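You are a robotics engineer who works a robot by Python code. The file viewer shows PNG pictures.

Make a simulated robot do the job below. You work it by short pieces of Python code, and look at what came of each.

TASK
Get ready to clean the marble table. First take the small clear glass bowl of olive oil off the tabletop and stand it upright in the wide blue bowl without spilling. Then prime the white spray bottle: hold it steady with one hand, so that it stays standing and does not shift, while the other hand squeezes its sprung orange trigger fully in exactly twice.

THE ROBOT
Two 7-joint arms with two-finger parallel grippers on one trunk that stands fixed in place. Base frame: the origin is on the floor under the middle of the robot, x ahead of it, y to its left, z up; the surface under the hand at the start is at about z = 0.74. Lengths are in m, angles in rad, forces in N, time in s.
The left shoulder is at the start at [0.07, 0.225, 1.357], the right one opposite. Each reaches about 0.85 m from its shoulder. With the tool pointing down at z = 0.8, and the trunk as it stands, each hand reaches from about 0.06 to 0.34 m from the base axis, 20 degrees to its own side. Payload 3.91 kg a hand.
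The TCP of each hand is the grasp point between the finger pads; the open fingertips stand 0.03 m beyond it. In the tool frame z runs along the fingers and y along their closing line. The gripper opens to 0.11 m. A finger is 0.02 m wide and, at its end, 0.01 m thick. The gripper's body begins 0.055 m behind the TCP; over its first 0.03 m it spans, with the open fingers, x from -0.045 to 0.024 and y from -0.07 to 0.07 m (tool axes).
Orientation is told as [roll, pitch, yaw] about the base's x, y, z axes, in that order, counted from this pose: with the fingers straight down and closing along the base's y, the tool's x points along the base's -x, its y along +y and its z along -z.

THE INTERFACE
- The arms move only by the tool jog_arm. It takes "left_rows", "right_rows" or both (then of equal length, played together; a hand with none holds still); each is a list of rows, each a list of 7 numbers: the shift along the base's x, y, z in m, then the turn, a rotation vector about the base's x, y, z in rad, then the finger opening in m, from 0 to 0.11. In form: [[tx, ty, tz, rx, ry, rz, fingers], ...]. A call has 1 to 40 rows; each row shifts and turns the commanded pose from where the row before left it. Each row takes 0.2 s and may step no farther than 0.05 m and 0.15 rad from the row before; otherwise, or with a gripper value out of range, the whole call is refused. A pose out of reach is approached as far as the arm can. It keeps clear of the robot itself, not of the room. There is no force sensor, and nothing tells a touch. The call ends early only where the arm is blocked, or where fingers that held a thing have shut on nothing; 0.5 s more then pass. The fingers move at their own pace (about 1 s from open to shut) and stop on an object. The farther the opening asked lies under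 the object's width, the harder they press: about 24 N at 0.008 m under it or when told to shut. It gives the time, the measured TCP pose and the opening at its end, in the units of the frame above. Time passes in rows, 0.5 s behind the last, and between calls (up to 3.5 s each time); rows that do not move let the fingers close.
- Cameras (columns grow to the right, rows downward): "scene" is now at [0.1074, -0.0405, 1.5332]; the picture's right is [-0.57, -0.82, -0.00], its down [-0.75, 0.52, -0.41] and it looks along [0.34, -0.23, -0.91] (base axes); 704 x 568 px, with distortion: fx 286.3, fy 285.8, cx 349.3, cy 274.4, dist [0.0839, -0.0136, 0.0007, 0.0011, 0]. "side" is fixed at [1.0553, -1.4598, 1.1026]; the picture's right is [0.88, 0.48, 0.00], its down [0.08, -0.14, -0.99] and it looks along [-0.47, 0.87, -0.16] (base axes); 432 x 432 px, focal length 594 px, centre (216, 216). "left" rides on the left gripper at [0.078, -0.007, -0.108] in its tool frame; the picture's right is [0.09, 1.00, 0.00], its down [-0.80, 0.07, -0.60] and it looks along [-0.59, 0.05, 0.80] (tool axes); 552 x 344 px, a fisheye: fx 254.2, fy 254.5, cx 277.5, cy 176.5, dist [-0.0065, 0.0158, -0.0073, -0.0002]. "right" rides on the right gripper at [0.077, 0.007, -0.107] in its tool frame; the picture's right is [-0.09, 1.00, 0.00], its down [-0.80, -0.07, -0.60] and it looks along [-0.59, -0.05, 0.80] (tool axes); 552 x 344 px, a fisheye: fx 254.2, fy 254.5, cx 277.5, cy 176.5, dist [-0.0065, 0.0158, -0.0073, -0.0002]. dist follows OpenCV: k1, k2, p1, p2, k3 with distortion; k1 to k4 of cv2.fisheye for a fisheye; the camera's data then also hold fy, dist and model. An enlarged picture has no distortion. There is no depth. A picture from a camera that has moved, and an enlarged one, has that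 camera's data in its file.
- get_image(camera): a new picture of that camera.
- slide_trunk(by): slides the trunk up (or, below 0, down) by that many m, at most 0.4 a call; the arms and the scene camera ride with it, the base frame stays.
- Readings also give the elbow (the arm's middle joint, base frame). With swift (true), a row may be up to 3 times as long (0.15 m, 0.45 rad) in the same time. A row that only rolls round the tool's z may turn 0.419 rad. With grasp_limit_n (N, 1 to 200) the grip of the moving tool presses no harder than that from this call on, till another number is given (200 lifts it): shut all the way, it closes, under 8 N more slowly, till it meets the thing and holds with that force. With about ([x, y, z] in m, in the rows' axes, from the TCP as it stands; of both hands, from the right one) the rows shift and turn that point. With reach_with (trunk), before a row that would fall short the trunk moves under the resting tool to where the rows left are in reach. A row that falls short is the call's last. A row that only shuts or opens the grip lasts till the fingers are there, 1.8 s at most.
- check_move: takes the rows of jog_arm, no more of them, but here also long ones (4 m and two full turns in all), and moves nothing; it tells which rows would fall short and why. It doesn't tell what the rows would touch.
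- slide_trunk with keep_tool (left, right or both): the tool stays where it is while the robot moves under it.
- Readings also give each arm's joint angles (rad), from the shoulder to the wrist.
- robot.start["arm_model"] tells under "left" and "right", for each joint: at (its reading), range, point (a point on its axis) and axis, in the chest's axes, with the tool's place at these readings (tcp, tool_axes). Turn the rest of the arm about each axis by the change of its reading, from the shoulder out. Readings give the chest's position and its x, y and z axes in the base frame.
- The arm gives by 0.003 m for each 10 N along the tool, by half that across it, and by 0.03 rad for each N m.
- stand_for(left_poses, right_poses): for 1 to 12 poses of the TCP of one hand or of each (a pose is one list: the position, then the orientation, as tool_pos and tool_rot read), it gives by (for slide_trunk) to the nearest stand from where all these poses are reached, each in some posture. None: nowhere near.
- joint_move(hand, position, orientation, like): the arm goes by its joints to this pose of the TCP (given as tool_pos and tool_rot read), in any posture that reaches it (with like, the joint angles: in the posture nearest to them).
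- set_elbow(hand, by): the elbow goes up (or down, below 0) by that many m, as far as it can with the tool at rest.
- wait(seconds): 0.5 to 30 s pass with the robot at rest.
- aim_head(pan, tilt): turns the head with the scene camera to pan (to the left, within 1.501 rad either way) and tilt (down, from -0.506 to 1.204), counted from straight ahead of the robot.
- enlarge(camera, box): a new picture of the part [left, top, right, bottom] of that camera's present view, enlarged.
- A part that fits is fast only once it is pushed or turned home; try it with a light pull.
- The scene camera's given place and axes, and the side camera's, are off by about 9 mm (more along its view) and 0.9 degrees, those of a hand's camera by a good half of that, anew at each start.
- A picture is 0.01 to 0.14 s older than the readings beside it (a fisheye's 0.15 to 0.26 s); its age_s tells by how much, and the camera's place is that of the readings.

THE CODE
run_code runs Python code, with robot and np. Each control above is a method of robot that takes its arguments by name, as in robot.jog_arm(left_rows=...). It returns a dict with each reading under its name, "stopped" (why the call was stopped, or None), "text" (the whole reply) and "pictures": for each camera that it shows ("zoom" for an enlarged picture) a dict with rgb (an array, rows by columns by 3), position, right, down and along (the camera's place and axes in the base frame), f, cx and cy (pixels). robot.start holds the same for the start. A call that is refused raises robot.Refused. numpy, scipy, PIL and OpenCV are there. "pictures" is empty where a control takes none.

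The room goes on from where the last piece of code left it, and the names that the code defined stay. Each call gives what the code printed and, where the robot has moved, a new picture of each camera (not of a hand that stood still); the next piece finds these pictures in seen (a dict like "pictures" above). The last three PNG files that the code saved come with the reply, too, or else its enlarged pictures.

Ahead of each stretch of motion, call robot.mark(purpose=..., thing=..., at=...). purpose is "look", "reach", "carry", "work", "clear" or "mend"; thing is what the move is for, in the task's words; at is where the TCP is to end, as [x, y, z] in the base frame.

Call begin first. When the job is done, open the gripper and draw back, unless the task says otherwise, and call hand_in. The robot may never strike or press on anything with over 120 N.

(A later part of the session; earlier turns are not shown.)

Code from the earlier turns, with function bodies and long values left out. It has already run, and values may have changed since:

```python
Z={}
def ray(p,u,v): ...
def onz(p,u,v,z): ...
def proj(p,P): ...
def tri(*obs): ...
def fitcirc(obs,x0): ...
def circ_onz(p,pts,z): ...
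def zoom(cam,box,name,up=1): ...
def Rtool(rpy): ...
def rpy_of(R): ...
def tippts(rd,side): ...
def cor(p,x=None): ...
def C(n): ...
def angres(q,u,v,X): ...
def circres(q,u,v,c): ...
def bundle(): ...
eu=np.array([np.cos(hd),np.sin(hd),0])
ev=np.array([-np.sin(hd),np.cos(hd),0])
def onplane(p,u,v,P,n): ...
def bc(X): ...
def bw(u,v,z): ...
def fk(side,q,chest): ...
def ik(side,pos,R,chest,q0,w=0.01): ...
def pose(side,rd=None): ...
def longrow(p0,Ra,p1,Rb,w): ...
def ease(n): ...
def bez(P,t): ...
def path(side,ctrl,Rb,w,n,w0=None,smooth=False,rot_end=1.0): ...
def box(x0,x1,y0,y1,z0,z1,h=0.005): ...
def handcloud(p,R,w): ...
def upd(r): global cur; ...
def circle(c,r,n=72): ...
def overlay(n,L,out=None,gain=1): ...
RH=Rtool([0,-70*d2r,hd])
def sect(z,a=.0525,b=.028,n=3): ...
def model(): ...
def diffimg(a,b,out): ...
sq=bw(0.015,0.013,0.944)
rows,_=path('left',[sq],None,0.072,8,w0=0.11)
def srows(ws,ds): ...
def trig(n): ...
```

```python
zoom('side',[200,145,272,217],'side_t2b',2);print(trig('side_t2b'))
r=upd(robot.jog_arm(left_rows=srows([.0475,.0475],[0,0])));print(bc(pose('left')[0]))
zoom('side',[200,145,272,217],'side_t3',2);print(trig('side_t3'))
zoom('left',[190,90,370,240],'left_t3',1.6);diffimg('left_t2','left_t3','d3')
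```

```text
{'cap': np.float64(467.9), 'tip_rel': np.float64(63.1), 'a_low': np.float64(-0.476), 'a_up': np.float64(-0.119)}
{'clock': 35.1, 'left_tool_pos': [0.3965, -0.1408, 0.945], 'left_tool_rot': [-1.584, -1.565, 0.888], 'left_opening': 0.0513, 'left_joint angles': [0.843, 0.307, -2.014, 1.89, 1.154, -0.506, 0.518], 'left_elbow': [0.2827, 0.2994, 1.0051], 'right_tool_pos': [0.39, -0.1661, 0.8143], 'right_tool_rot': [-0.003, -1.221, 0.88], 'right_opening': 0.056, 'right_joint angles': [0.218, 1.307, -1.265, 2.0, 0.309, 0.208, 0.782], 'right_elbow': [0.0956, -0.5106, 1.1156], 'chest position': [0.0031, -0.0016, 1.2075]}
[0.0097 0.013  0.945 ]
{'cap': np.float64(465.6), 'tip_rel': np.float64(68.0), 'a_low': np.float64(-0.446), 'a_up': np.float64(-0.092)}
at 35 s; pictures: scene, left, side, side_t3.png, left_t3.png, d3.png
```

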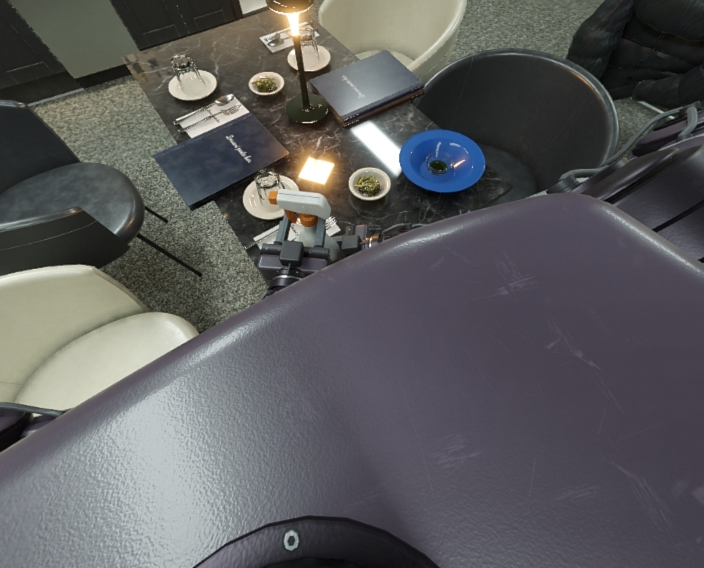

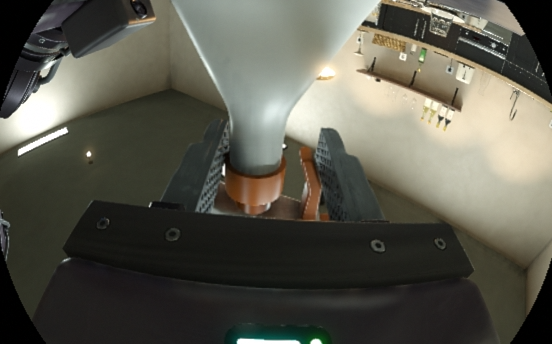

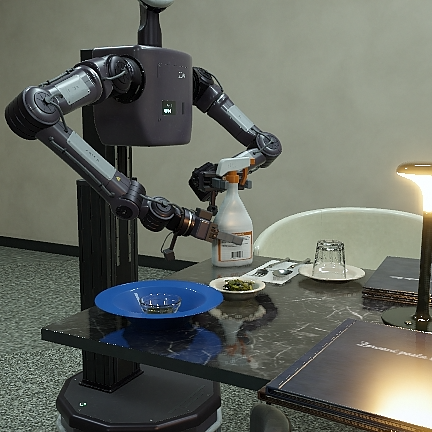

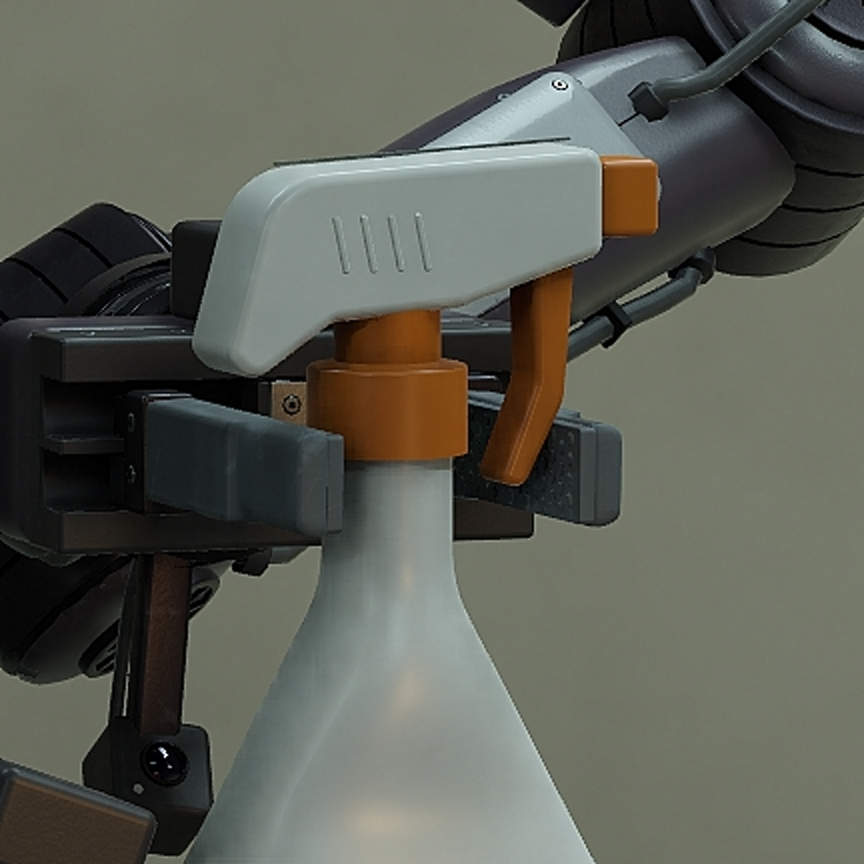

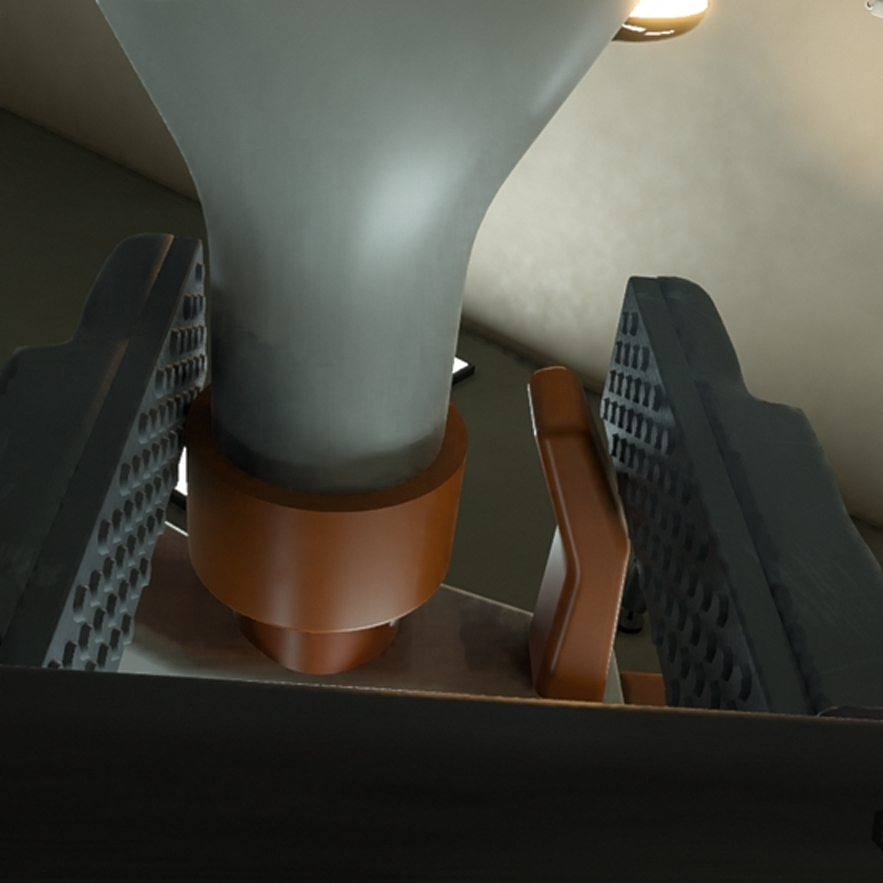

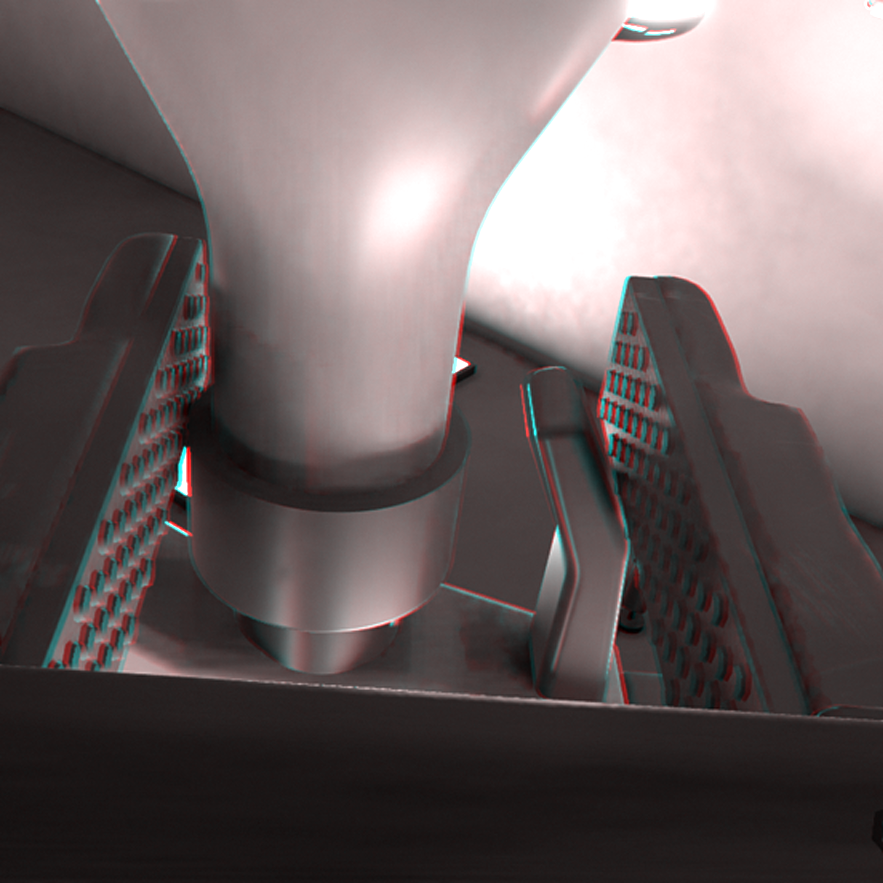

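```python
r=upd(robot.jog_arm(left_rows=srows([.052,.057,.062,.068],[-.001,-.0015,-.0015,-.001])));print(bc(pose('left')[0]))
zoom('side',[200,145,272,217],'side_t4',2);print(trig('side_t4'));diffimg('side_t0','side_t4','d1')
```

```text
{'clock': 36.3, 'left_tool_pos': [0.3991, -0.1362, 0.9436], 'left_tool_rot': [-3.015, -1.566, 2.318], 'left_opening': 0.0681, 'left_joint angles': [0.846, 0.318, -2.012, 1.89, 1.15, -0.499, 0.524], 'left_elbow': [0.2826, 0.3002, 1.0089], 'right_tool_pos': [0.39, -0.1661, 0.814], 'right_tool_rot': [-0.001, -1.22, 0.879], 'right_opening': 0.056, 'right_joint angles': [0.22, 1.307, -1.265, 2.002, 0.304, 0.204, 0.784], 'right_elbow': [0.0956, -0.5106, 1.1156], 'chest position': [0.0029, -0.0017, 1.2074]}
[0.0149 0.014  0.9436]
{'cap': np.float64(471.7), 'tip_rel': np.float64(127.4), 'a_low': np.float64(-0.15), 'a_up': np.float64(0.223)}
at 36 s; pictures: scene, left, side, side_t4.png, d1.png
```

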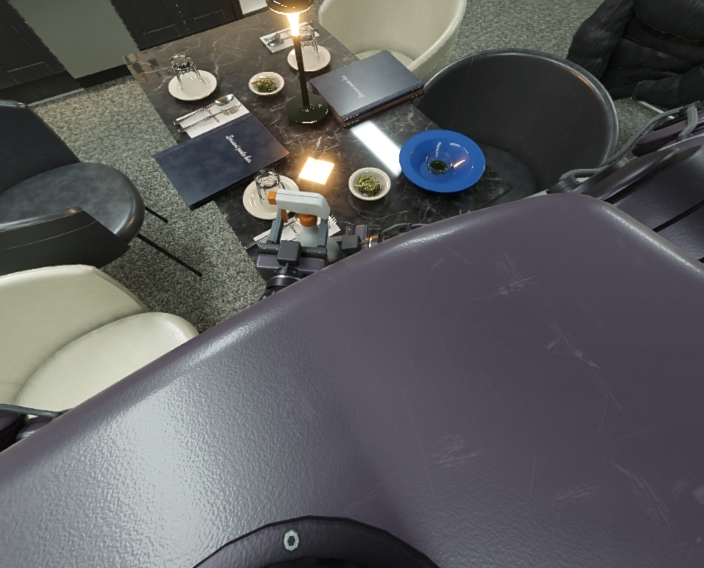

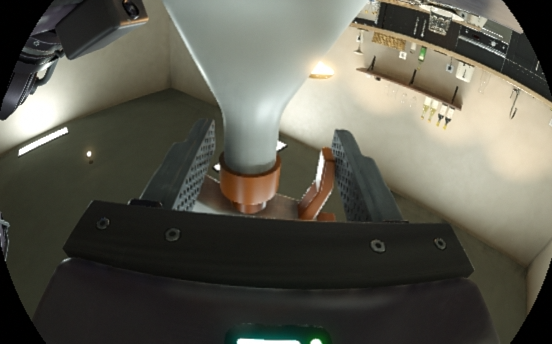

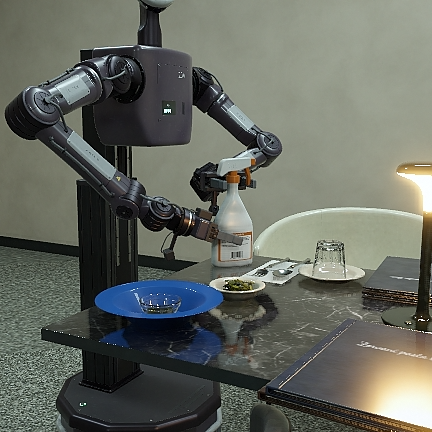

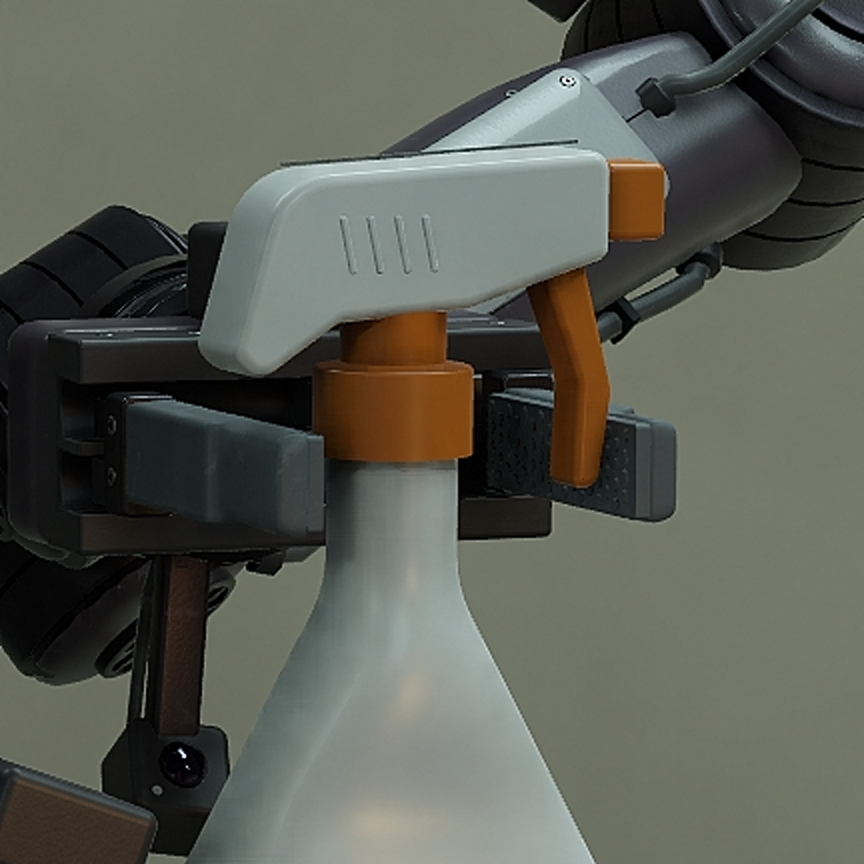

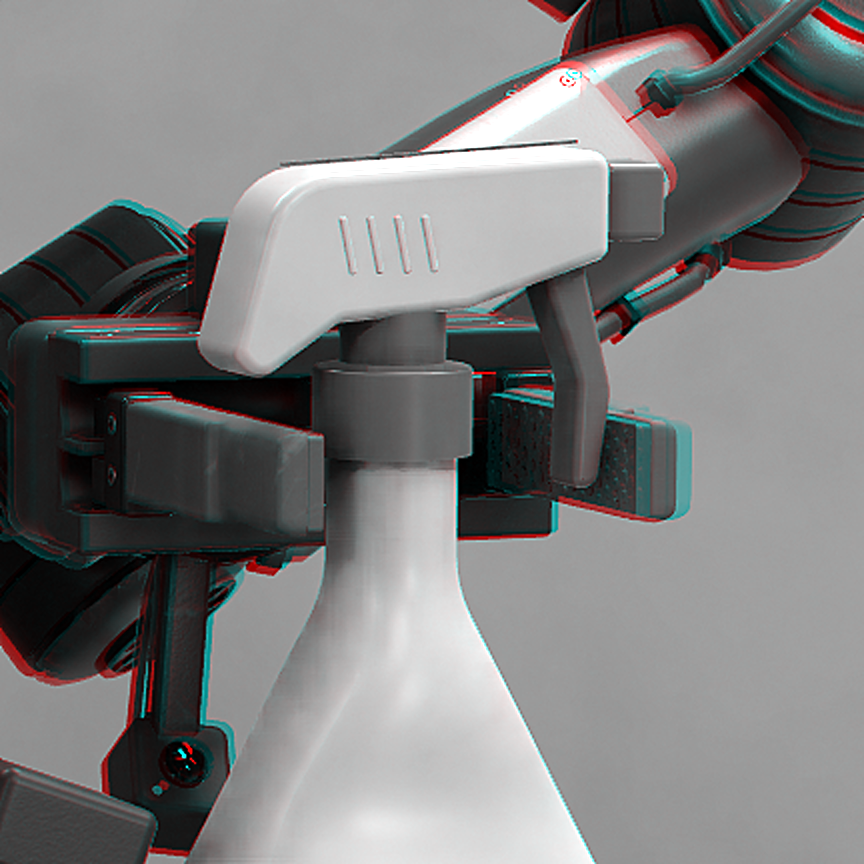

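```python
robot.mark(purpose='work',thing='sprung orange trigger of the white spray bottle',at=(sq-0.0047*eu).tolist())
r=upd(robot.jog_arm(left_rows=srows([.063,.058,.053,.048,.043,.036,.036],[0,0,.0008,.0012,.0012,.0008,0])));print(bc(pose('left')[0]))
zoom('side',[200,145,272,217],'side_t5',2);print(trig('side_t5'));diffimg('side_t2','side_t5','d1')
```

```text
{'clock': 39.4, 'left_tool_pos': [0.396, -0.1404, 0.9444], 'left_tool_rot': [0.855, -1.568, -1.554], 'left_opening': 0.0501, 'left_joint angles': [0.853, 0.307, -2.025, 1.894, 1.159, -0.513, 0.515], 'left_elbow': [0.285, 0.2979, 1.0088], 'right_tool_pos': [0.3902, -0.1665, 0.8147], 'right_tool_rot': [-0.005, -1.224, 0.882], 'right_opening': 0.056, 'right_joint angles': [0.218, 1.307, -1.265, 2.002, 0.311, 0.208, 0.782], 'right_elbow': [0.1005, -0.5107, 1.1158], 'chest position': [0.0046, -0.0016, 1.2077]}
[0.0097 0.0137 0.9444]
{'cap': np.float64(468.1), 'tip_rel': np.float64(61.9), 'a_low': np.float64(-0.476), 'a_up': np.float64(-0.114)}
at 39 s; pictures: scene, left, side, side_t5.png, d1.png
```

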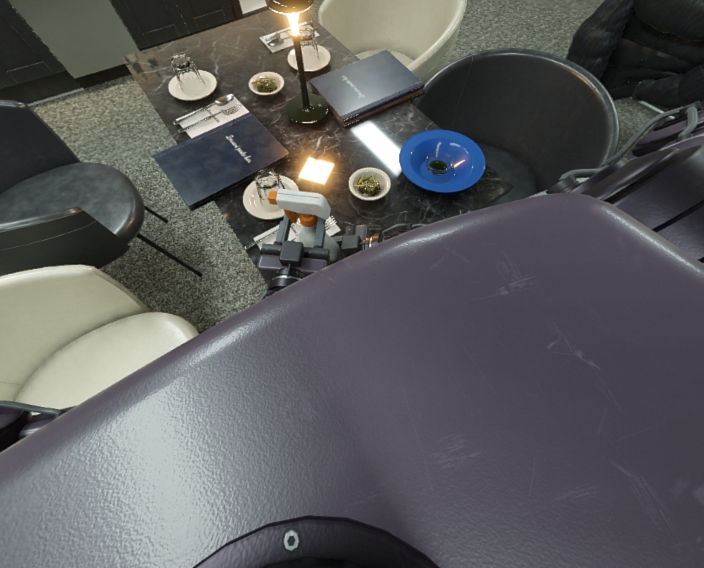

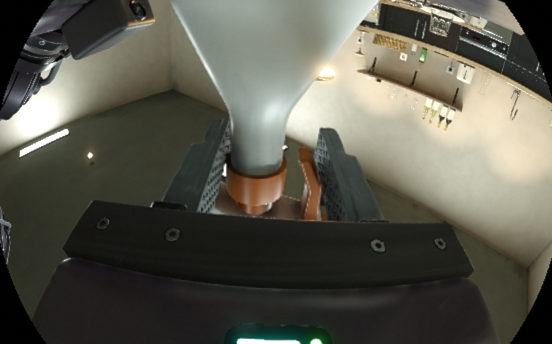

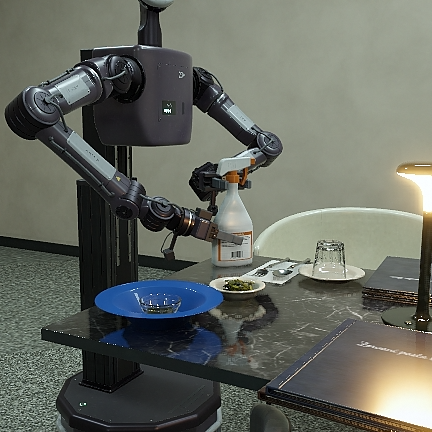

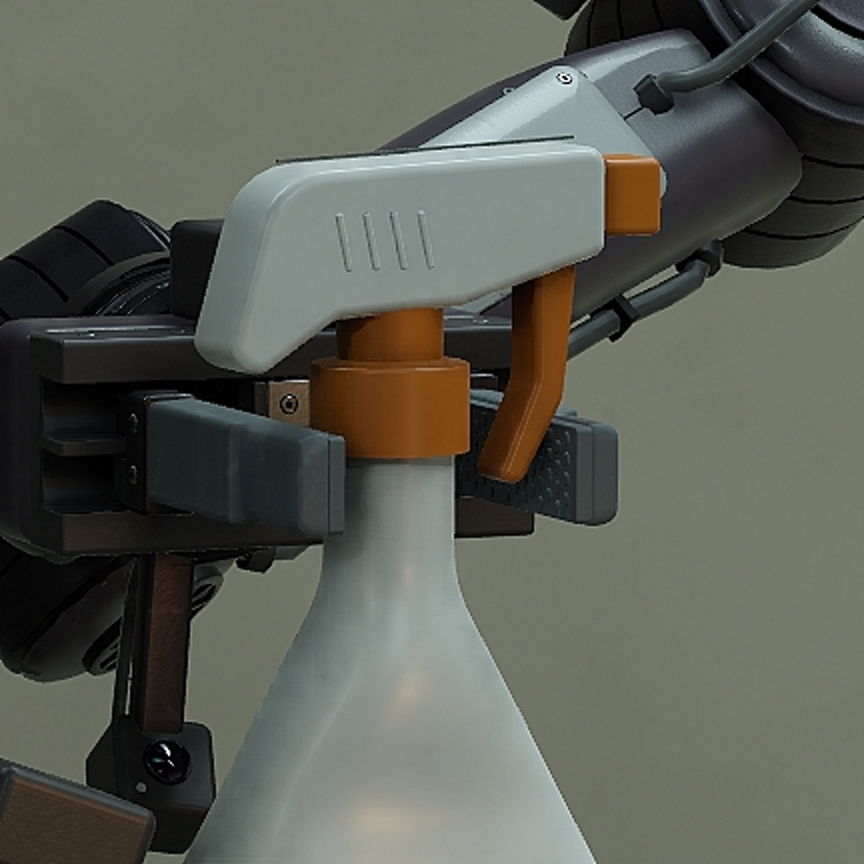

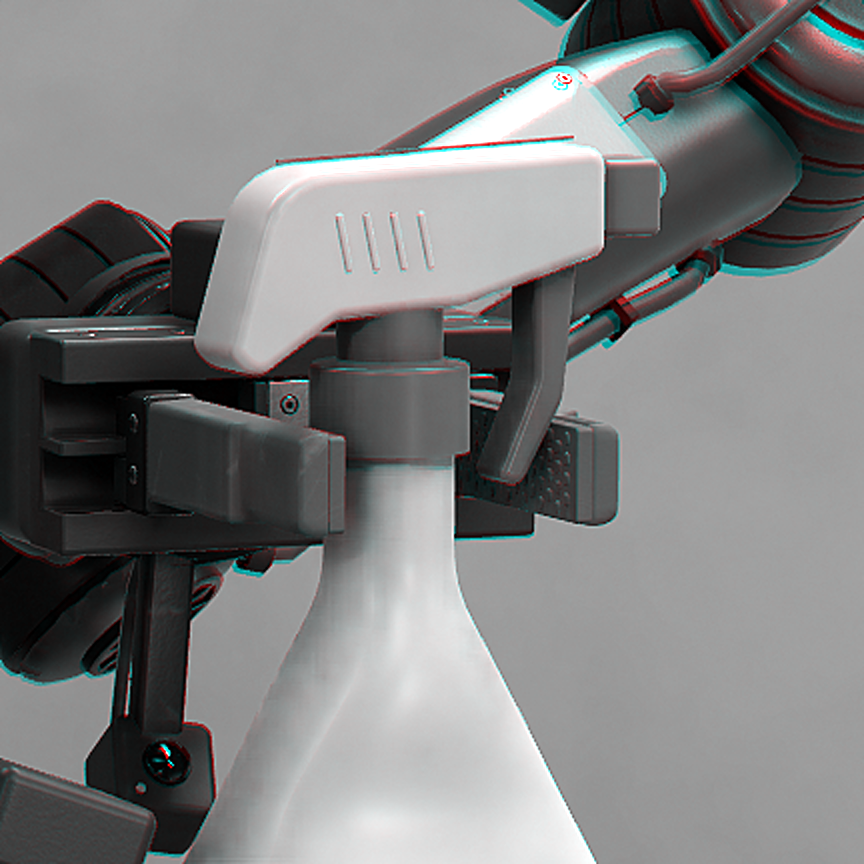

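```python
rel=srows([.048,.054,.060,.070,.082,.09],[0,-.0005,-.0015,-.0015,-.0015,0])
back=0.105*ev+0.012*eu
T=ease(8);ret=[[*map(float,back*d),0,0,0,min(.11,.095+.005*i)] for i,d in enumerate(np.diff(T))]
ck=robot.check_move(left_rows=rel+ret)['text'];print(ck)
if ck.startswith('every'):
    robot.mark(purpose='clear',thing='sprung orange trigger of the white spray bottle',at=(pose('left')[0]+0.005*eu+back).tolist())
    r=upd(robot.jog_arm(left_rows=rel+ret));print(bc(pose('left')[0]))
    zoom('side',[195,150,275,270],'side_after',2.5);diffimg('side_ref','side_after','d1')
```

```text
every row is in reach
{'clock': 43.8, 'left_tool_pos': [0.3273, -0.0587, 0.9439], 'left_tool_rot': [1.299, -1.567, -2.0], 'left_opening': 0.1098, 'left_joint angles': [0.602, 0.609, -2.005, 2.183, 1.183, -0.243, 0.264], 'left_elbow': [0.2069, 0.3831, 0.9889], 'right_tool_pos': [0.3897, -0.1666, 0.814], 'right_tool_rot': [-0.001, -1.218, 0.877], 'right_opening': 0.056, 'right_joint angles': [0.22, 1.309, -1.264, 2.002, 0.305, 0.206, 0.785], 'right_elbow': [0.0964, -0.508, 1.1144], 'chest position': [0.0017, -0.0012, 1.2082]}
[0.0284 0.1188 0.9439]
at 44 s; pictures: scene, left, side, side_after.png, d1.png
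```

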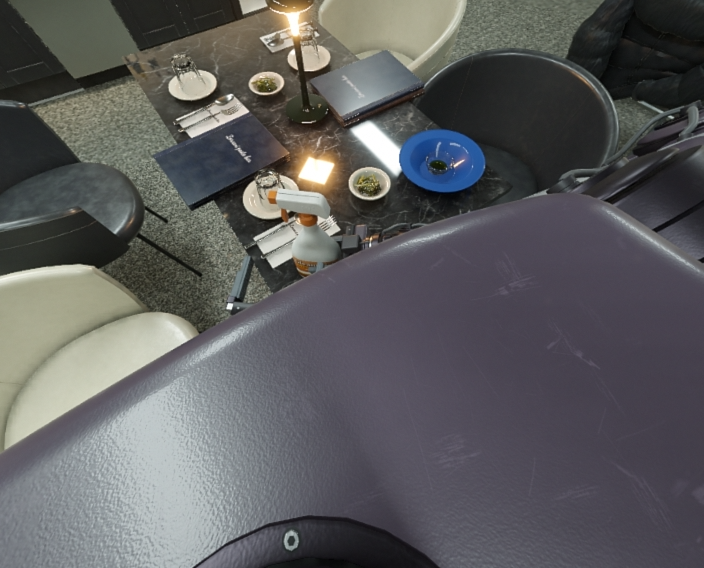

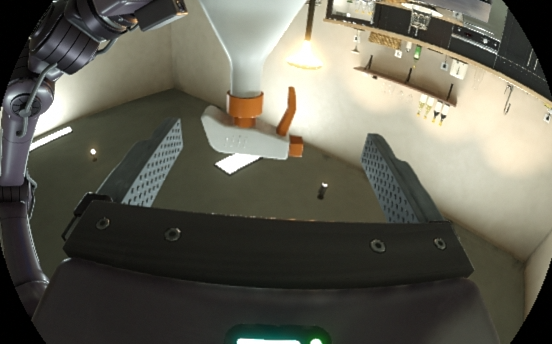

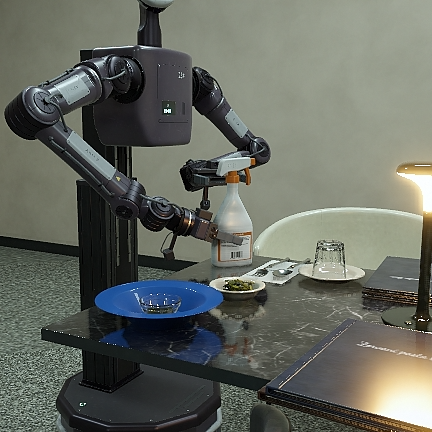

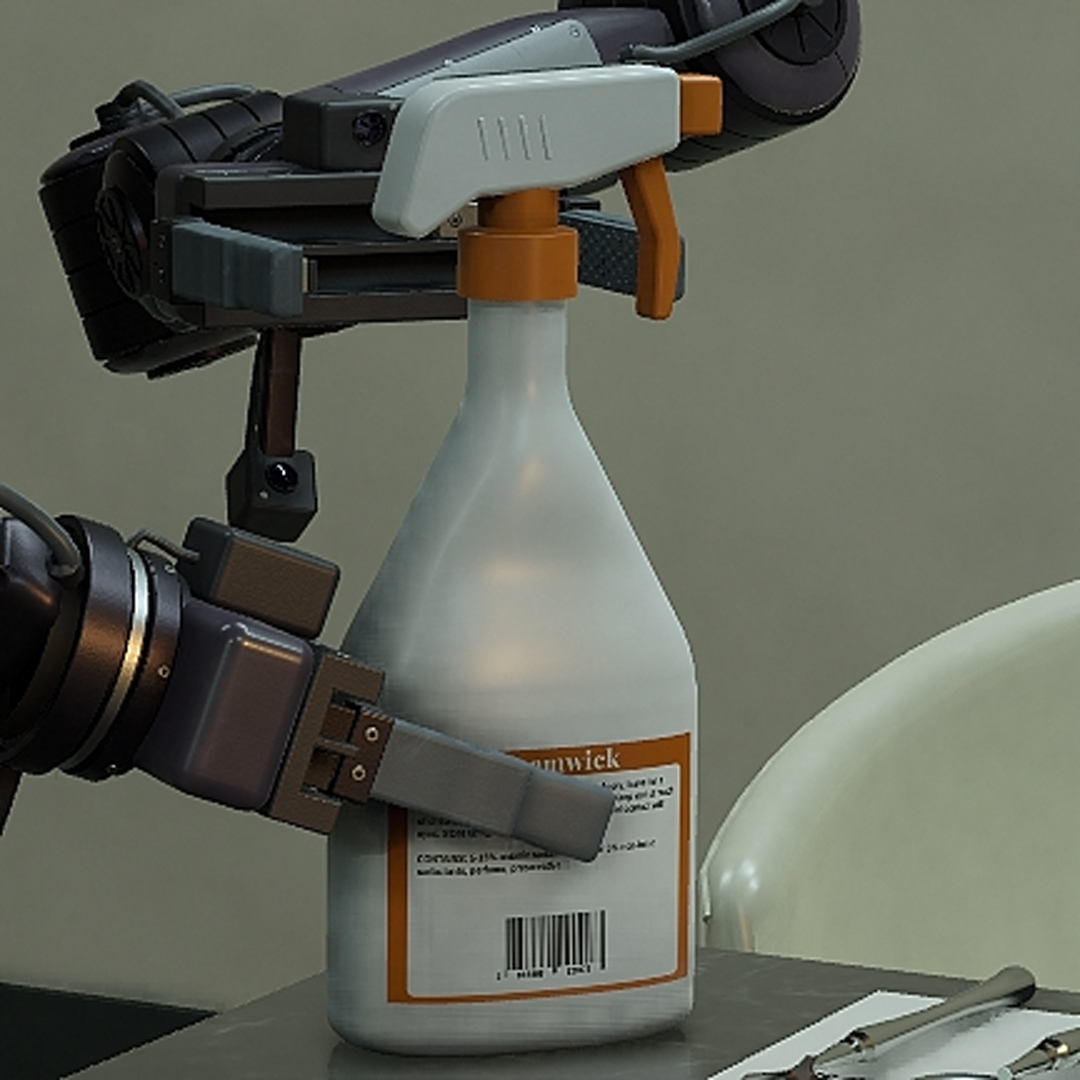

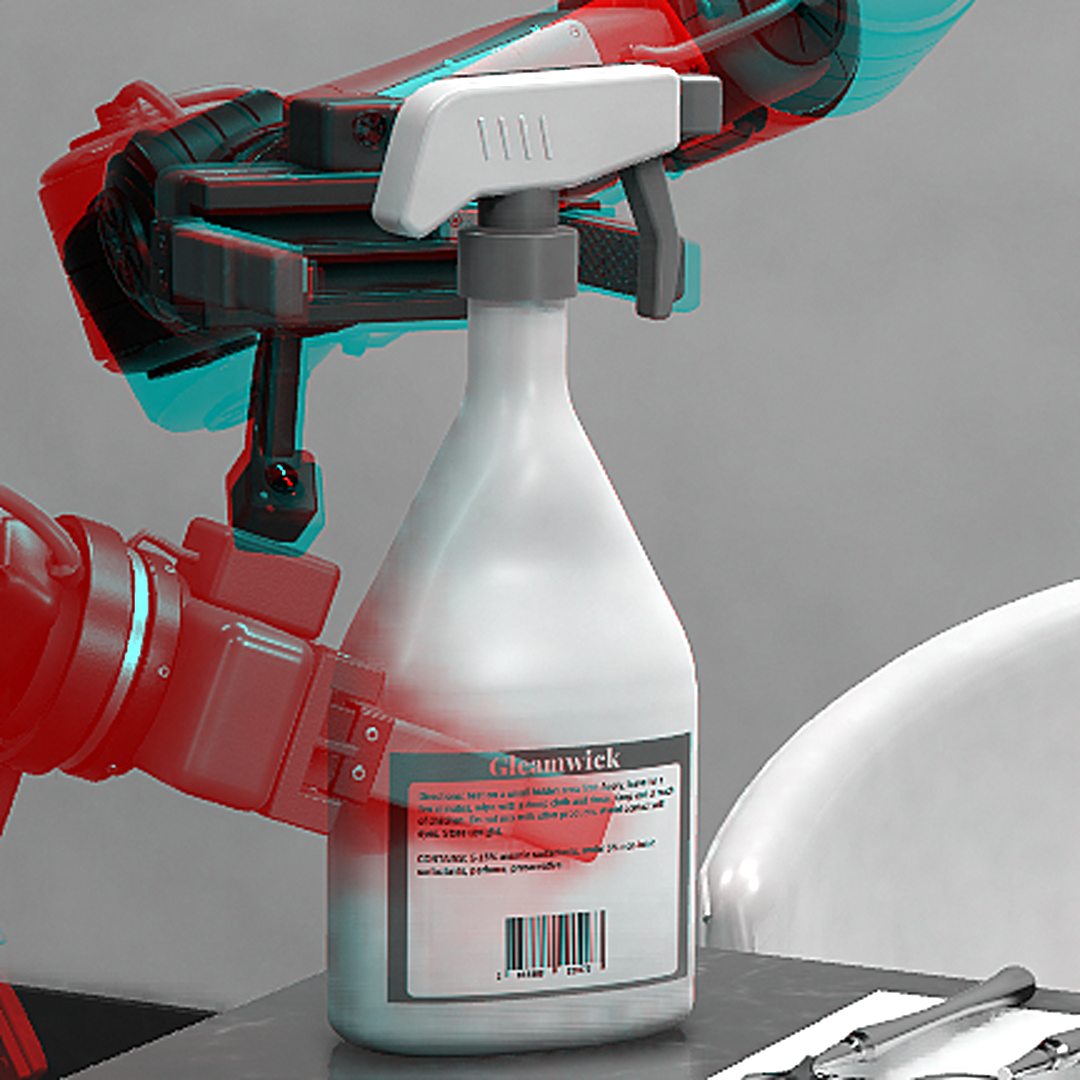

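```python
end=pose('right')[0]-0.155*RH[:,2]
rows,_=path('right',[end],None,0.11,9,w0=0.095)
rows=[[0,0,0,0,0,0,0.09]]+rows
ck=robot.check_move(right_rows=rows)['text'];print(ck)
if ck.startswith('every'):
    robot.mark(purpose='clear',thing='white spray bottle',at=end.tolist())
    r=upd(robot.jog_arm(right_rows=rows))
    zoom('side',[195,150,275,270],'side_end',2.5);diffimg('side_ref','side_end','d1')
    zoom('scene',[280,100,500,230],'scene_end',1.4)
    Z['1side']=dict(robot.get_image(camera='side')['pictures']['side'],cam='side');diffimg('0side','1side','d2')
```

```text
every row is in reach
{'clock': 46.9, 'left_tool_pos': [0.3272, -0.0587, 0.9438], 'left_tool_rot': [1.087, -1.567, -1.785], 'left_opening': 0.1098, 'left_joint angles': [0.602, 0.609, -2.004, 2.183, 1.183, -0.244, 0.265], 'left_elbow': [0.2069, 0.3831, 0.9889], 'right_tool_pos': [0.2964, -0.2786, 0.8674], 'right_tool_rot': [-0.004, -1.22, 0.878], 'right_opening': 0.1072, 'right_joint angles': [0.04, 1.77, -1.405, 2.142, 0.674, 0.508, 0.881], 'right_elbow': [0.0729, -0.5215, 1.2519], 'chest position': [0.0012, -0.0014, 1.2082]}
at 47 s; pictures: scene, right, left, side, d1.png, scene_end.png, d2.png
```

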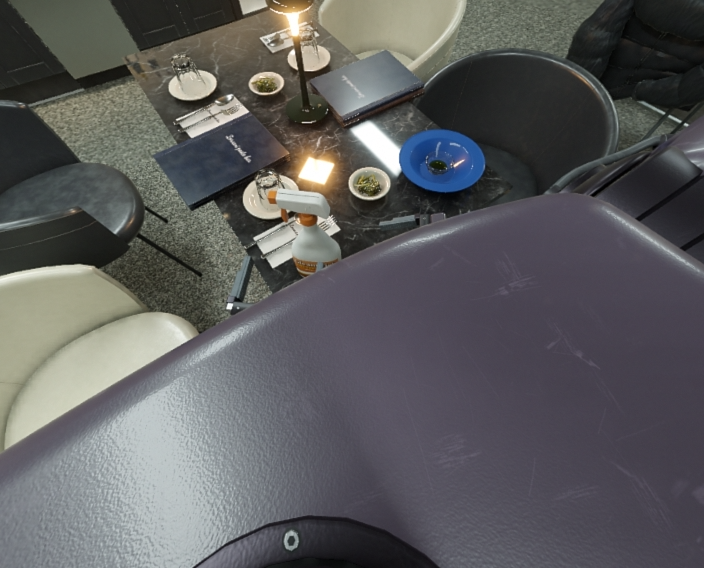

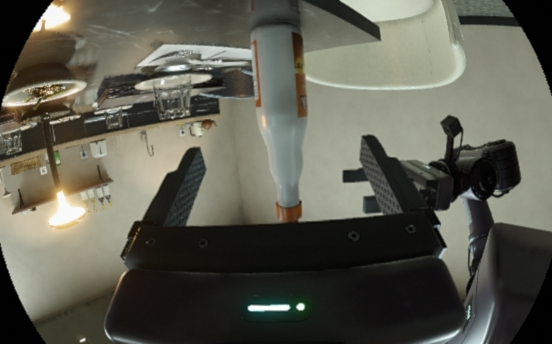

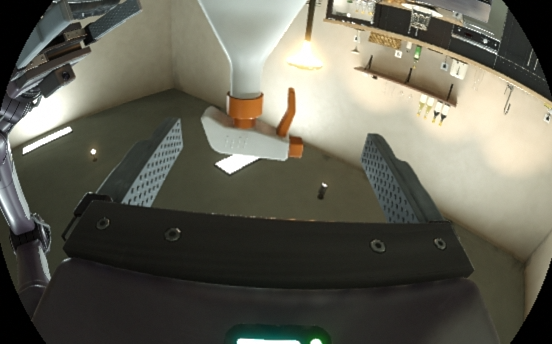

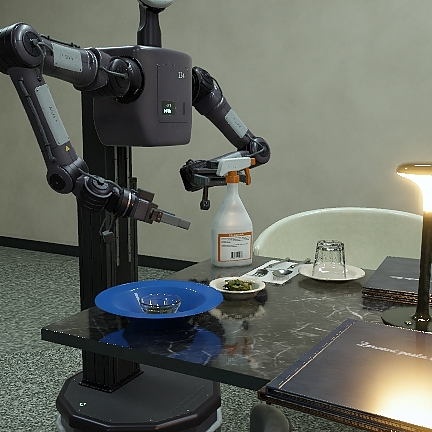

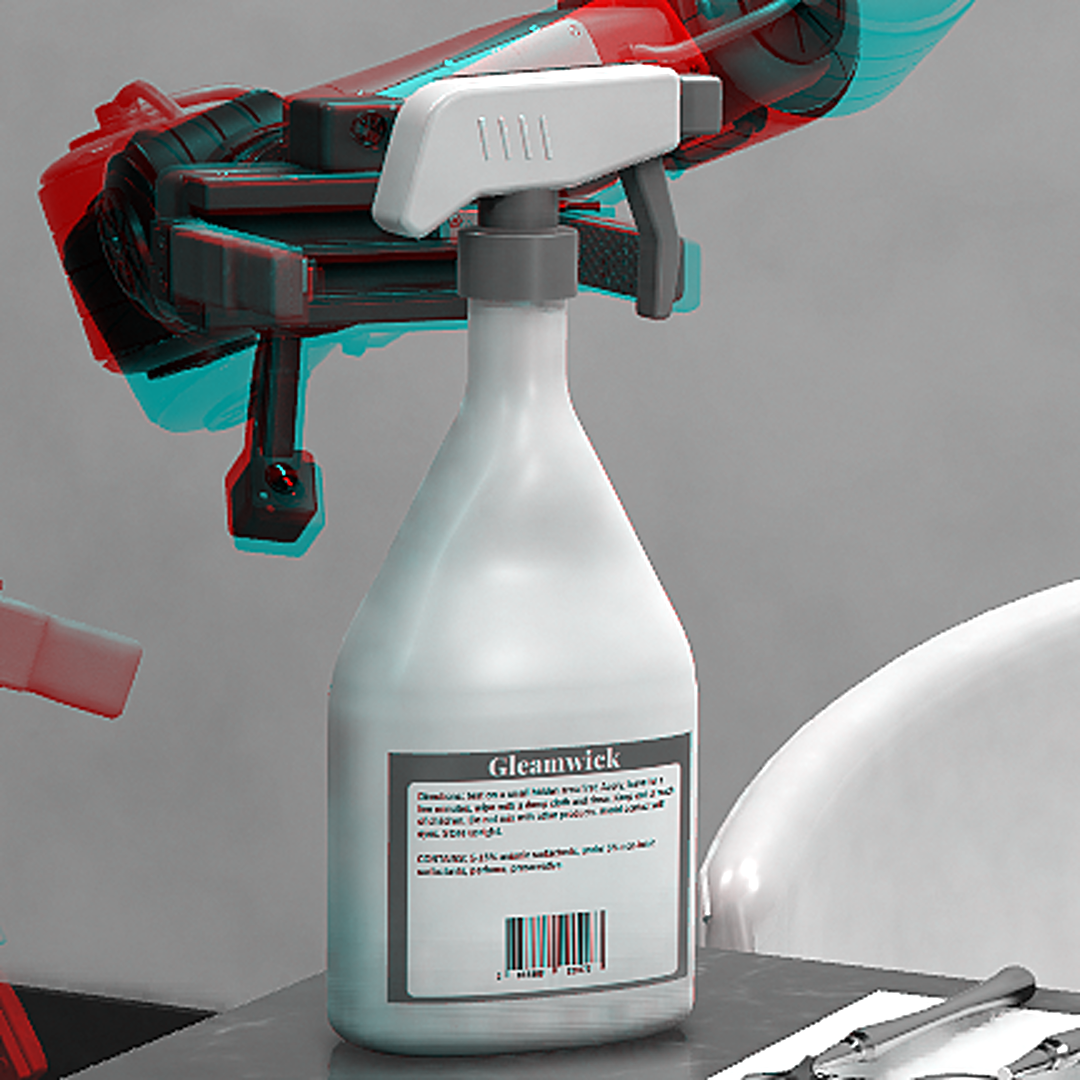

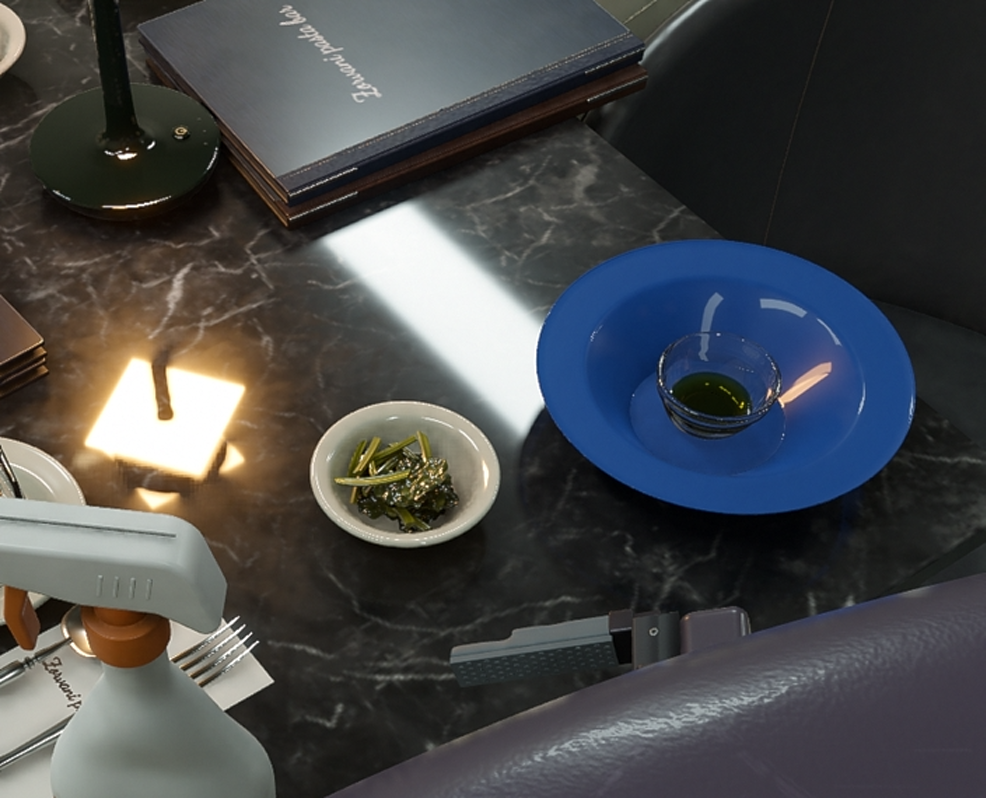

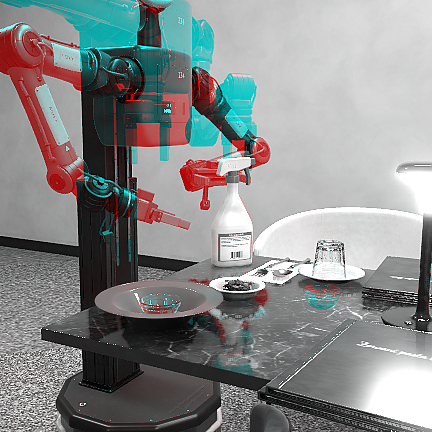

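Request:
hand_in()

```text
Handed in.
```

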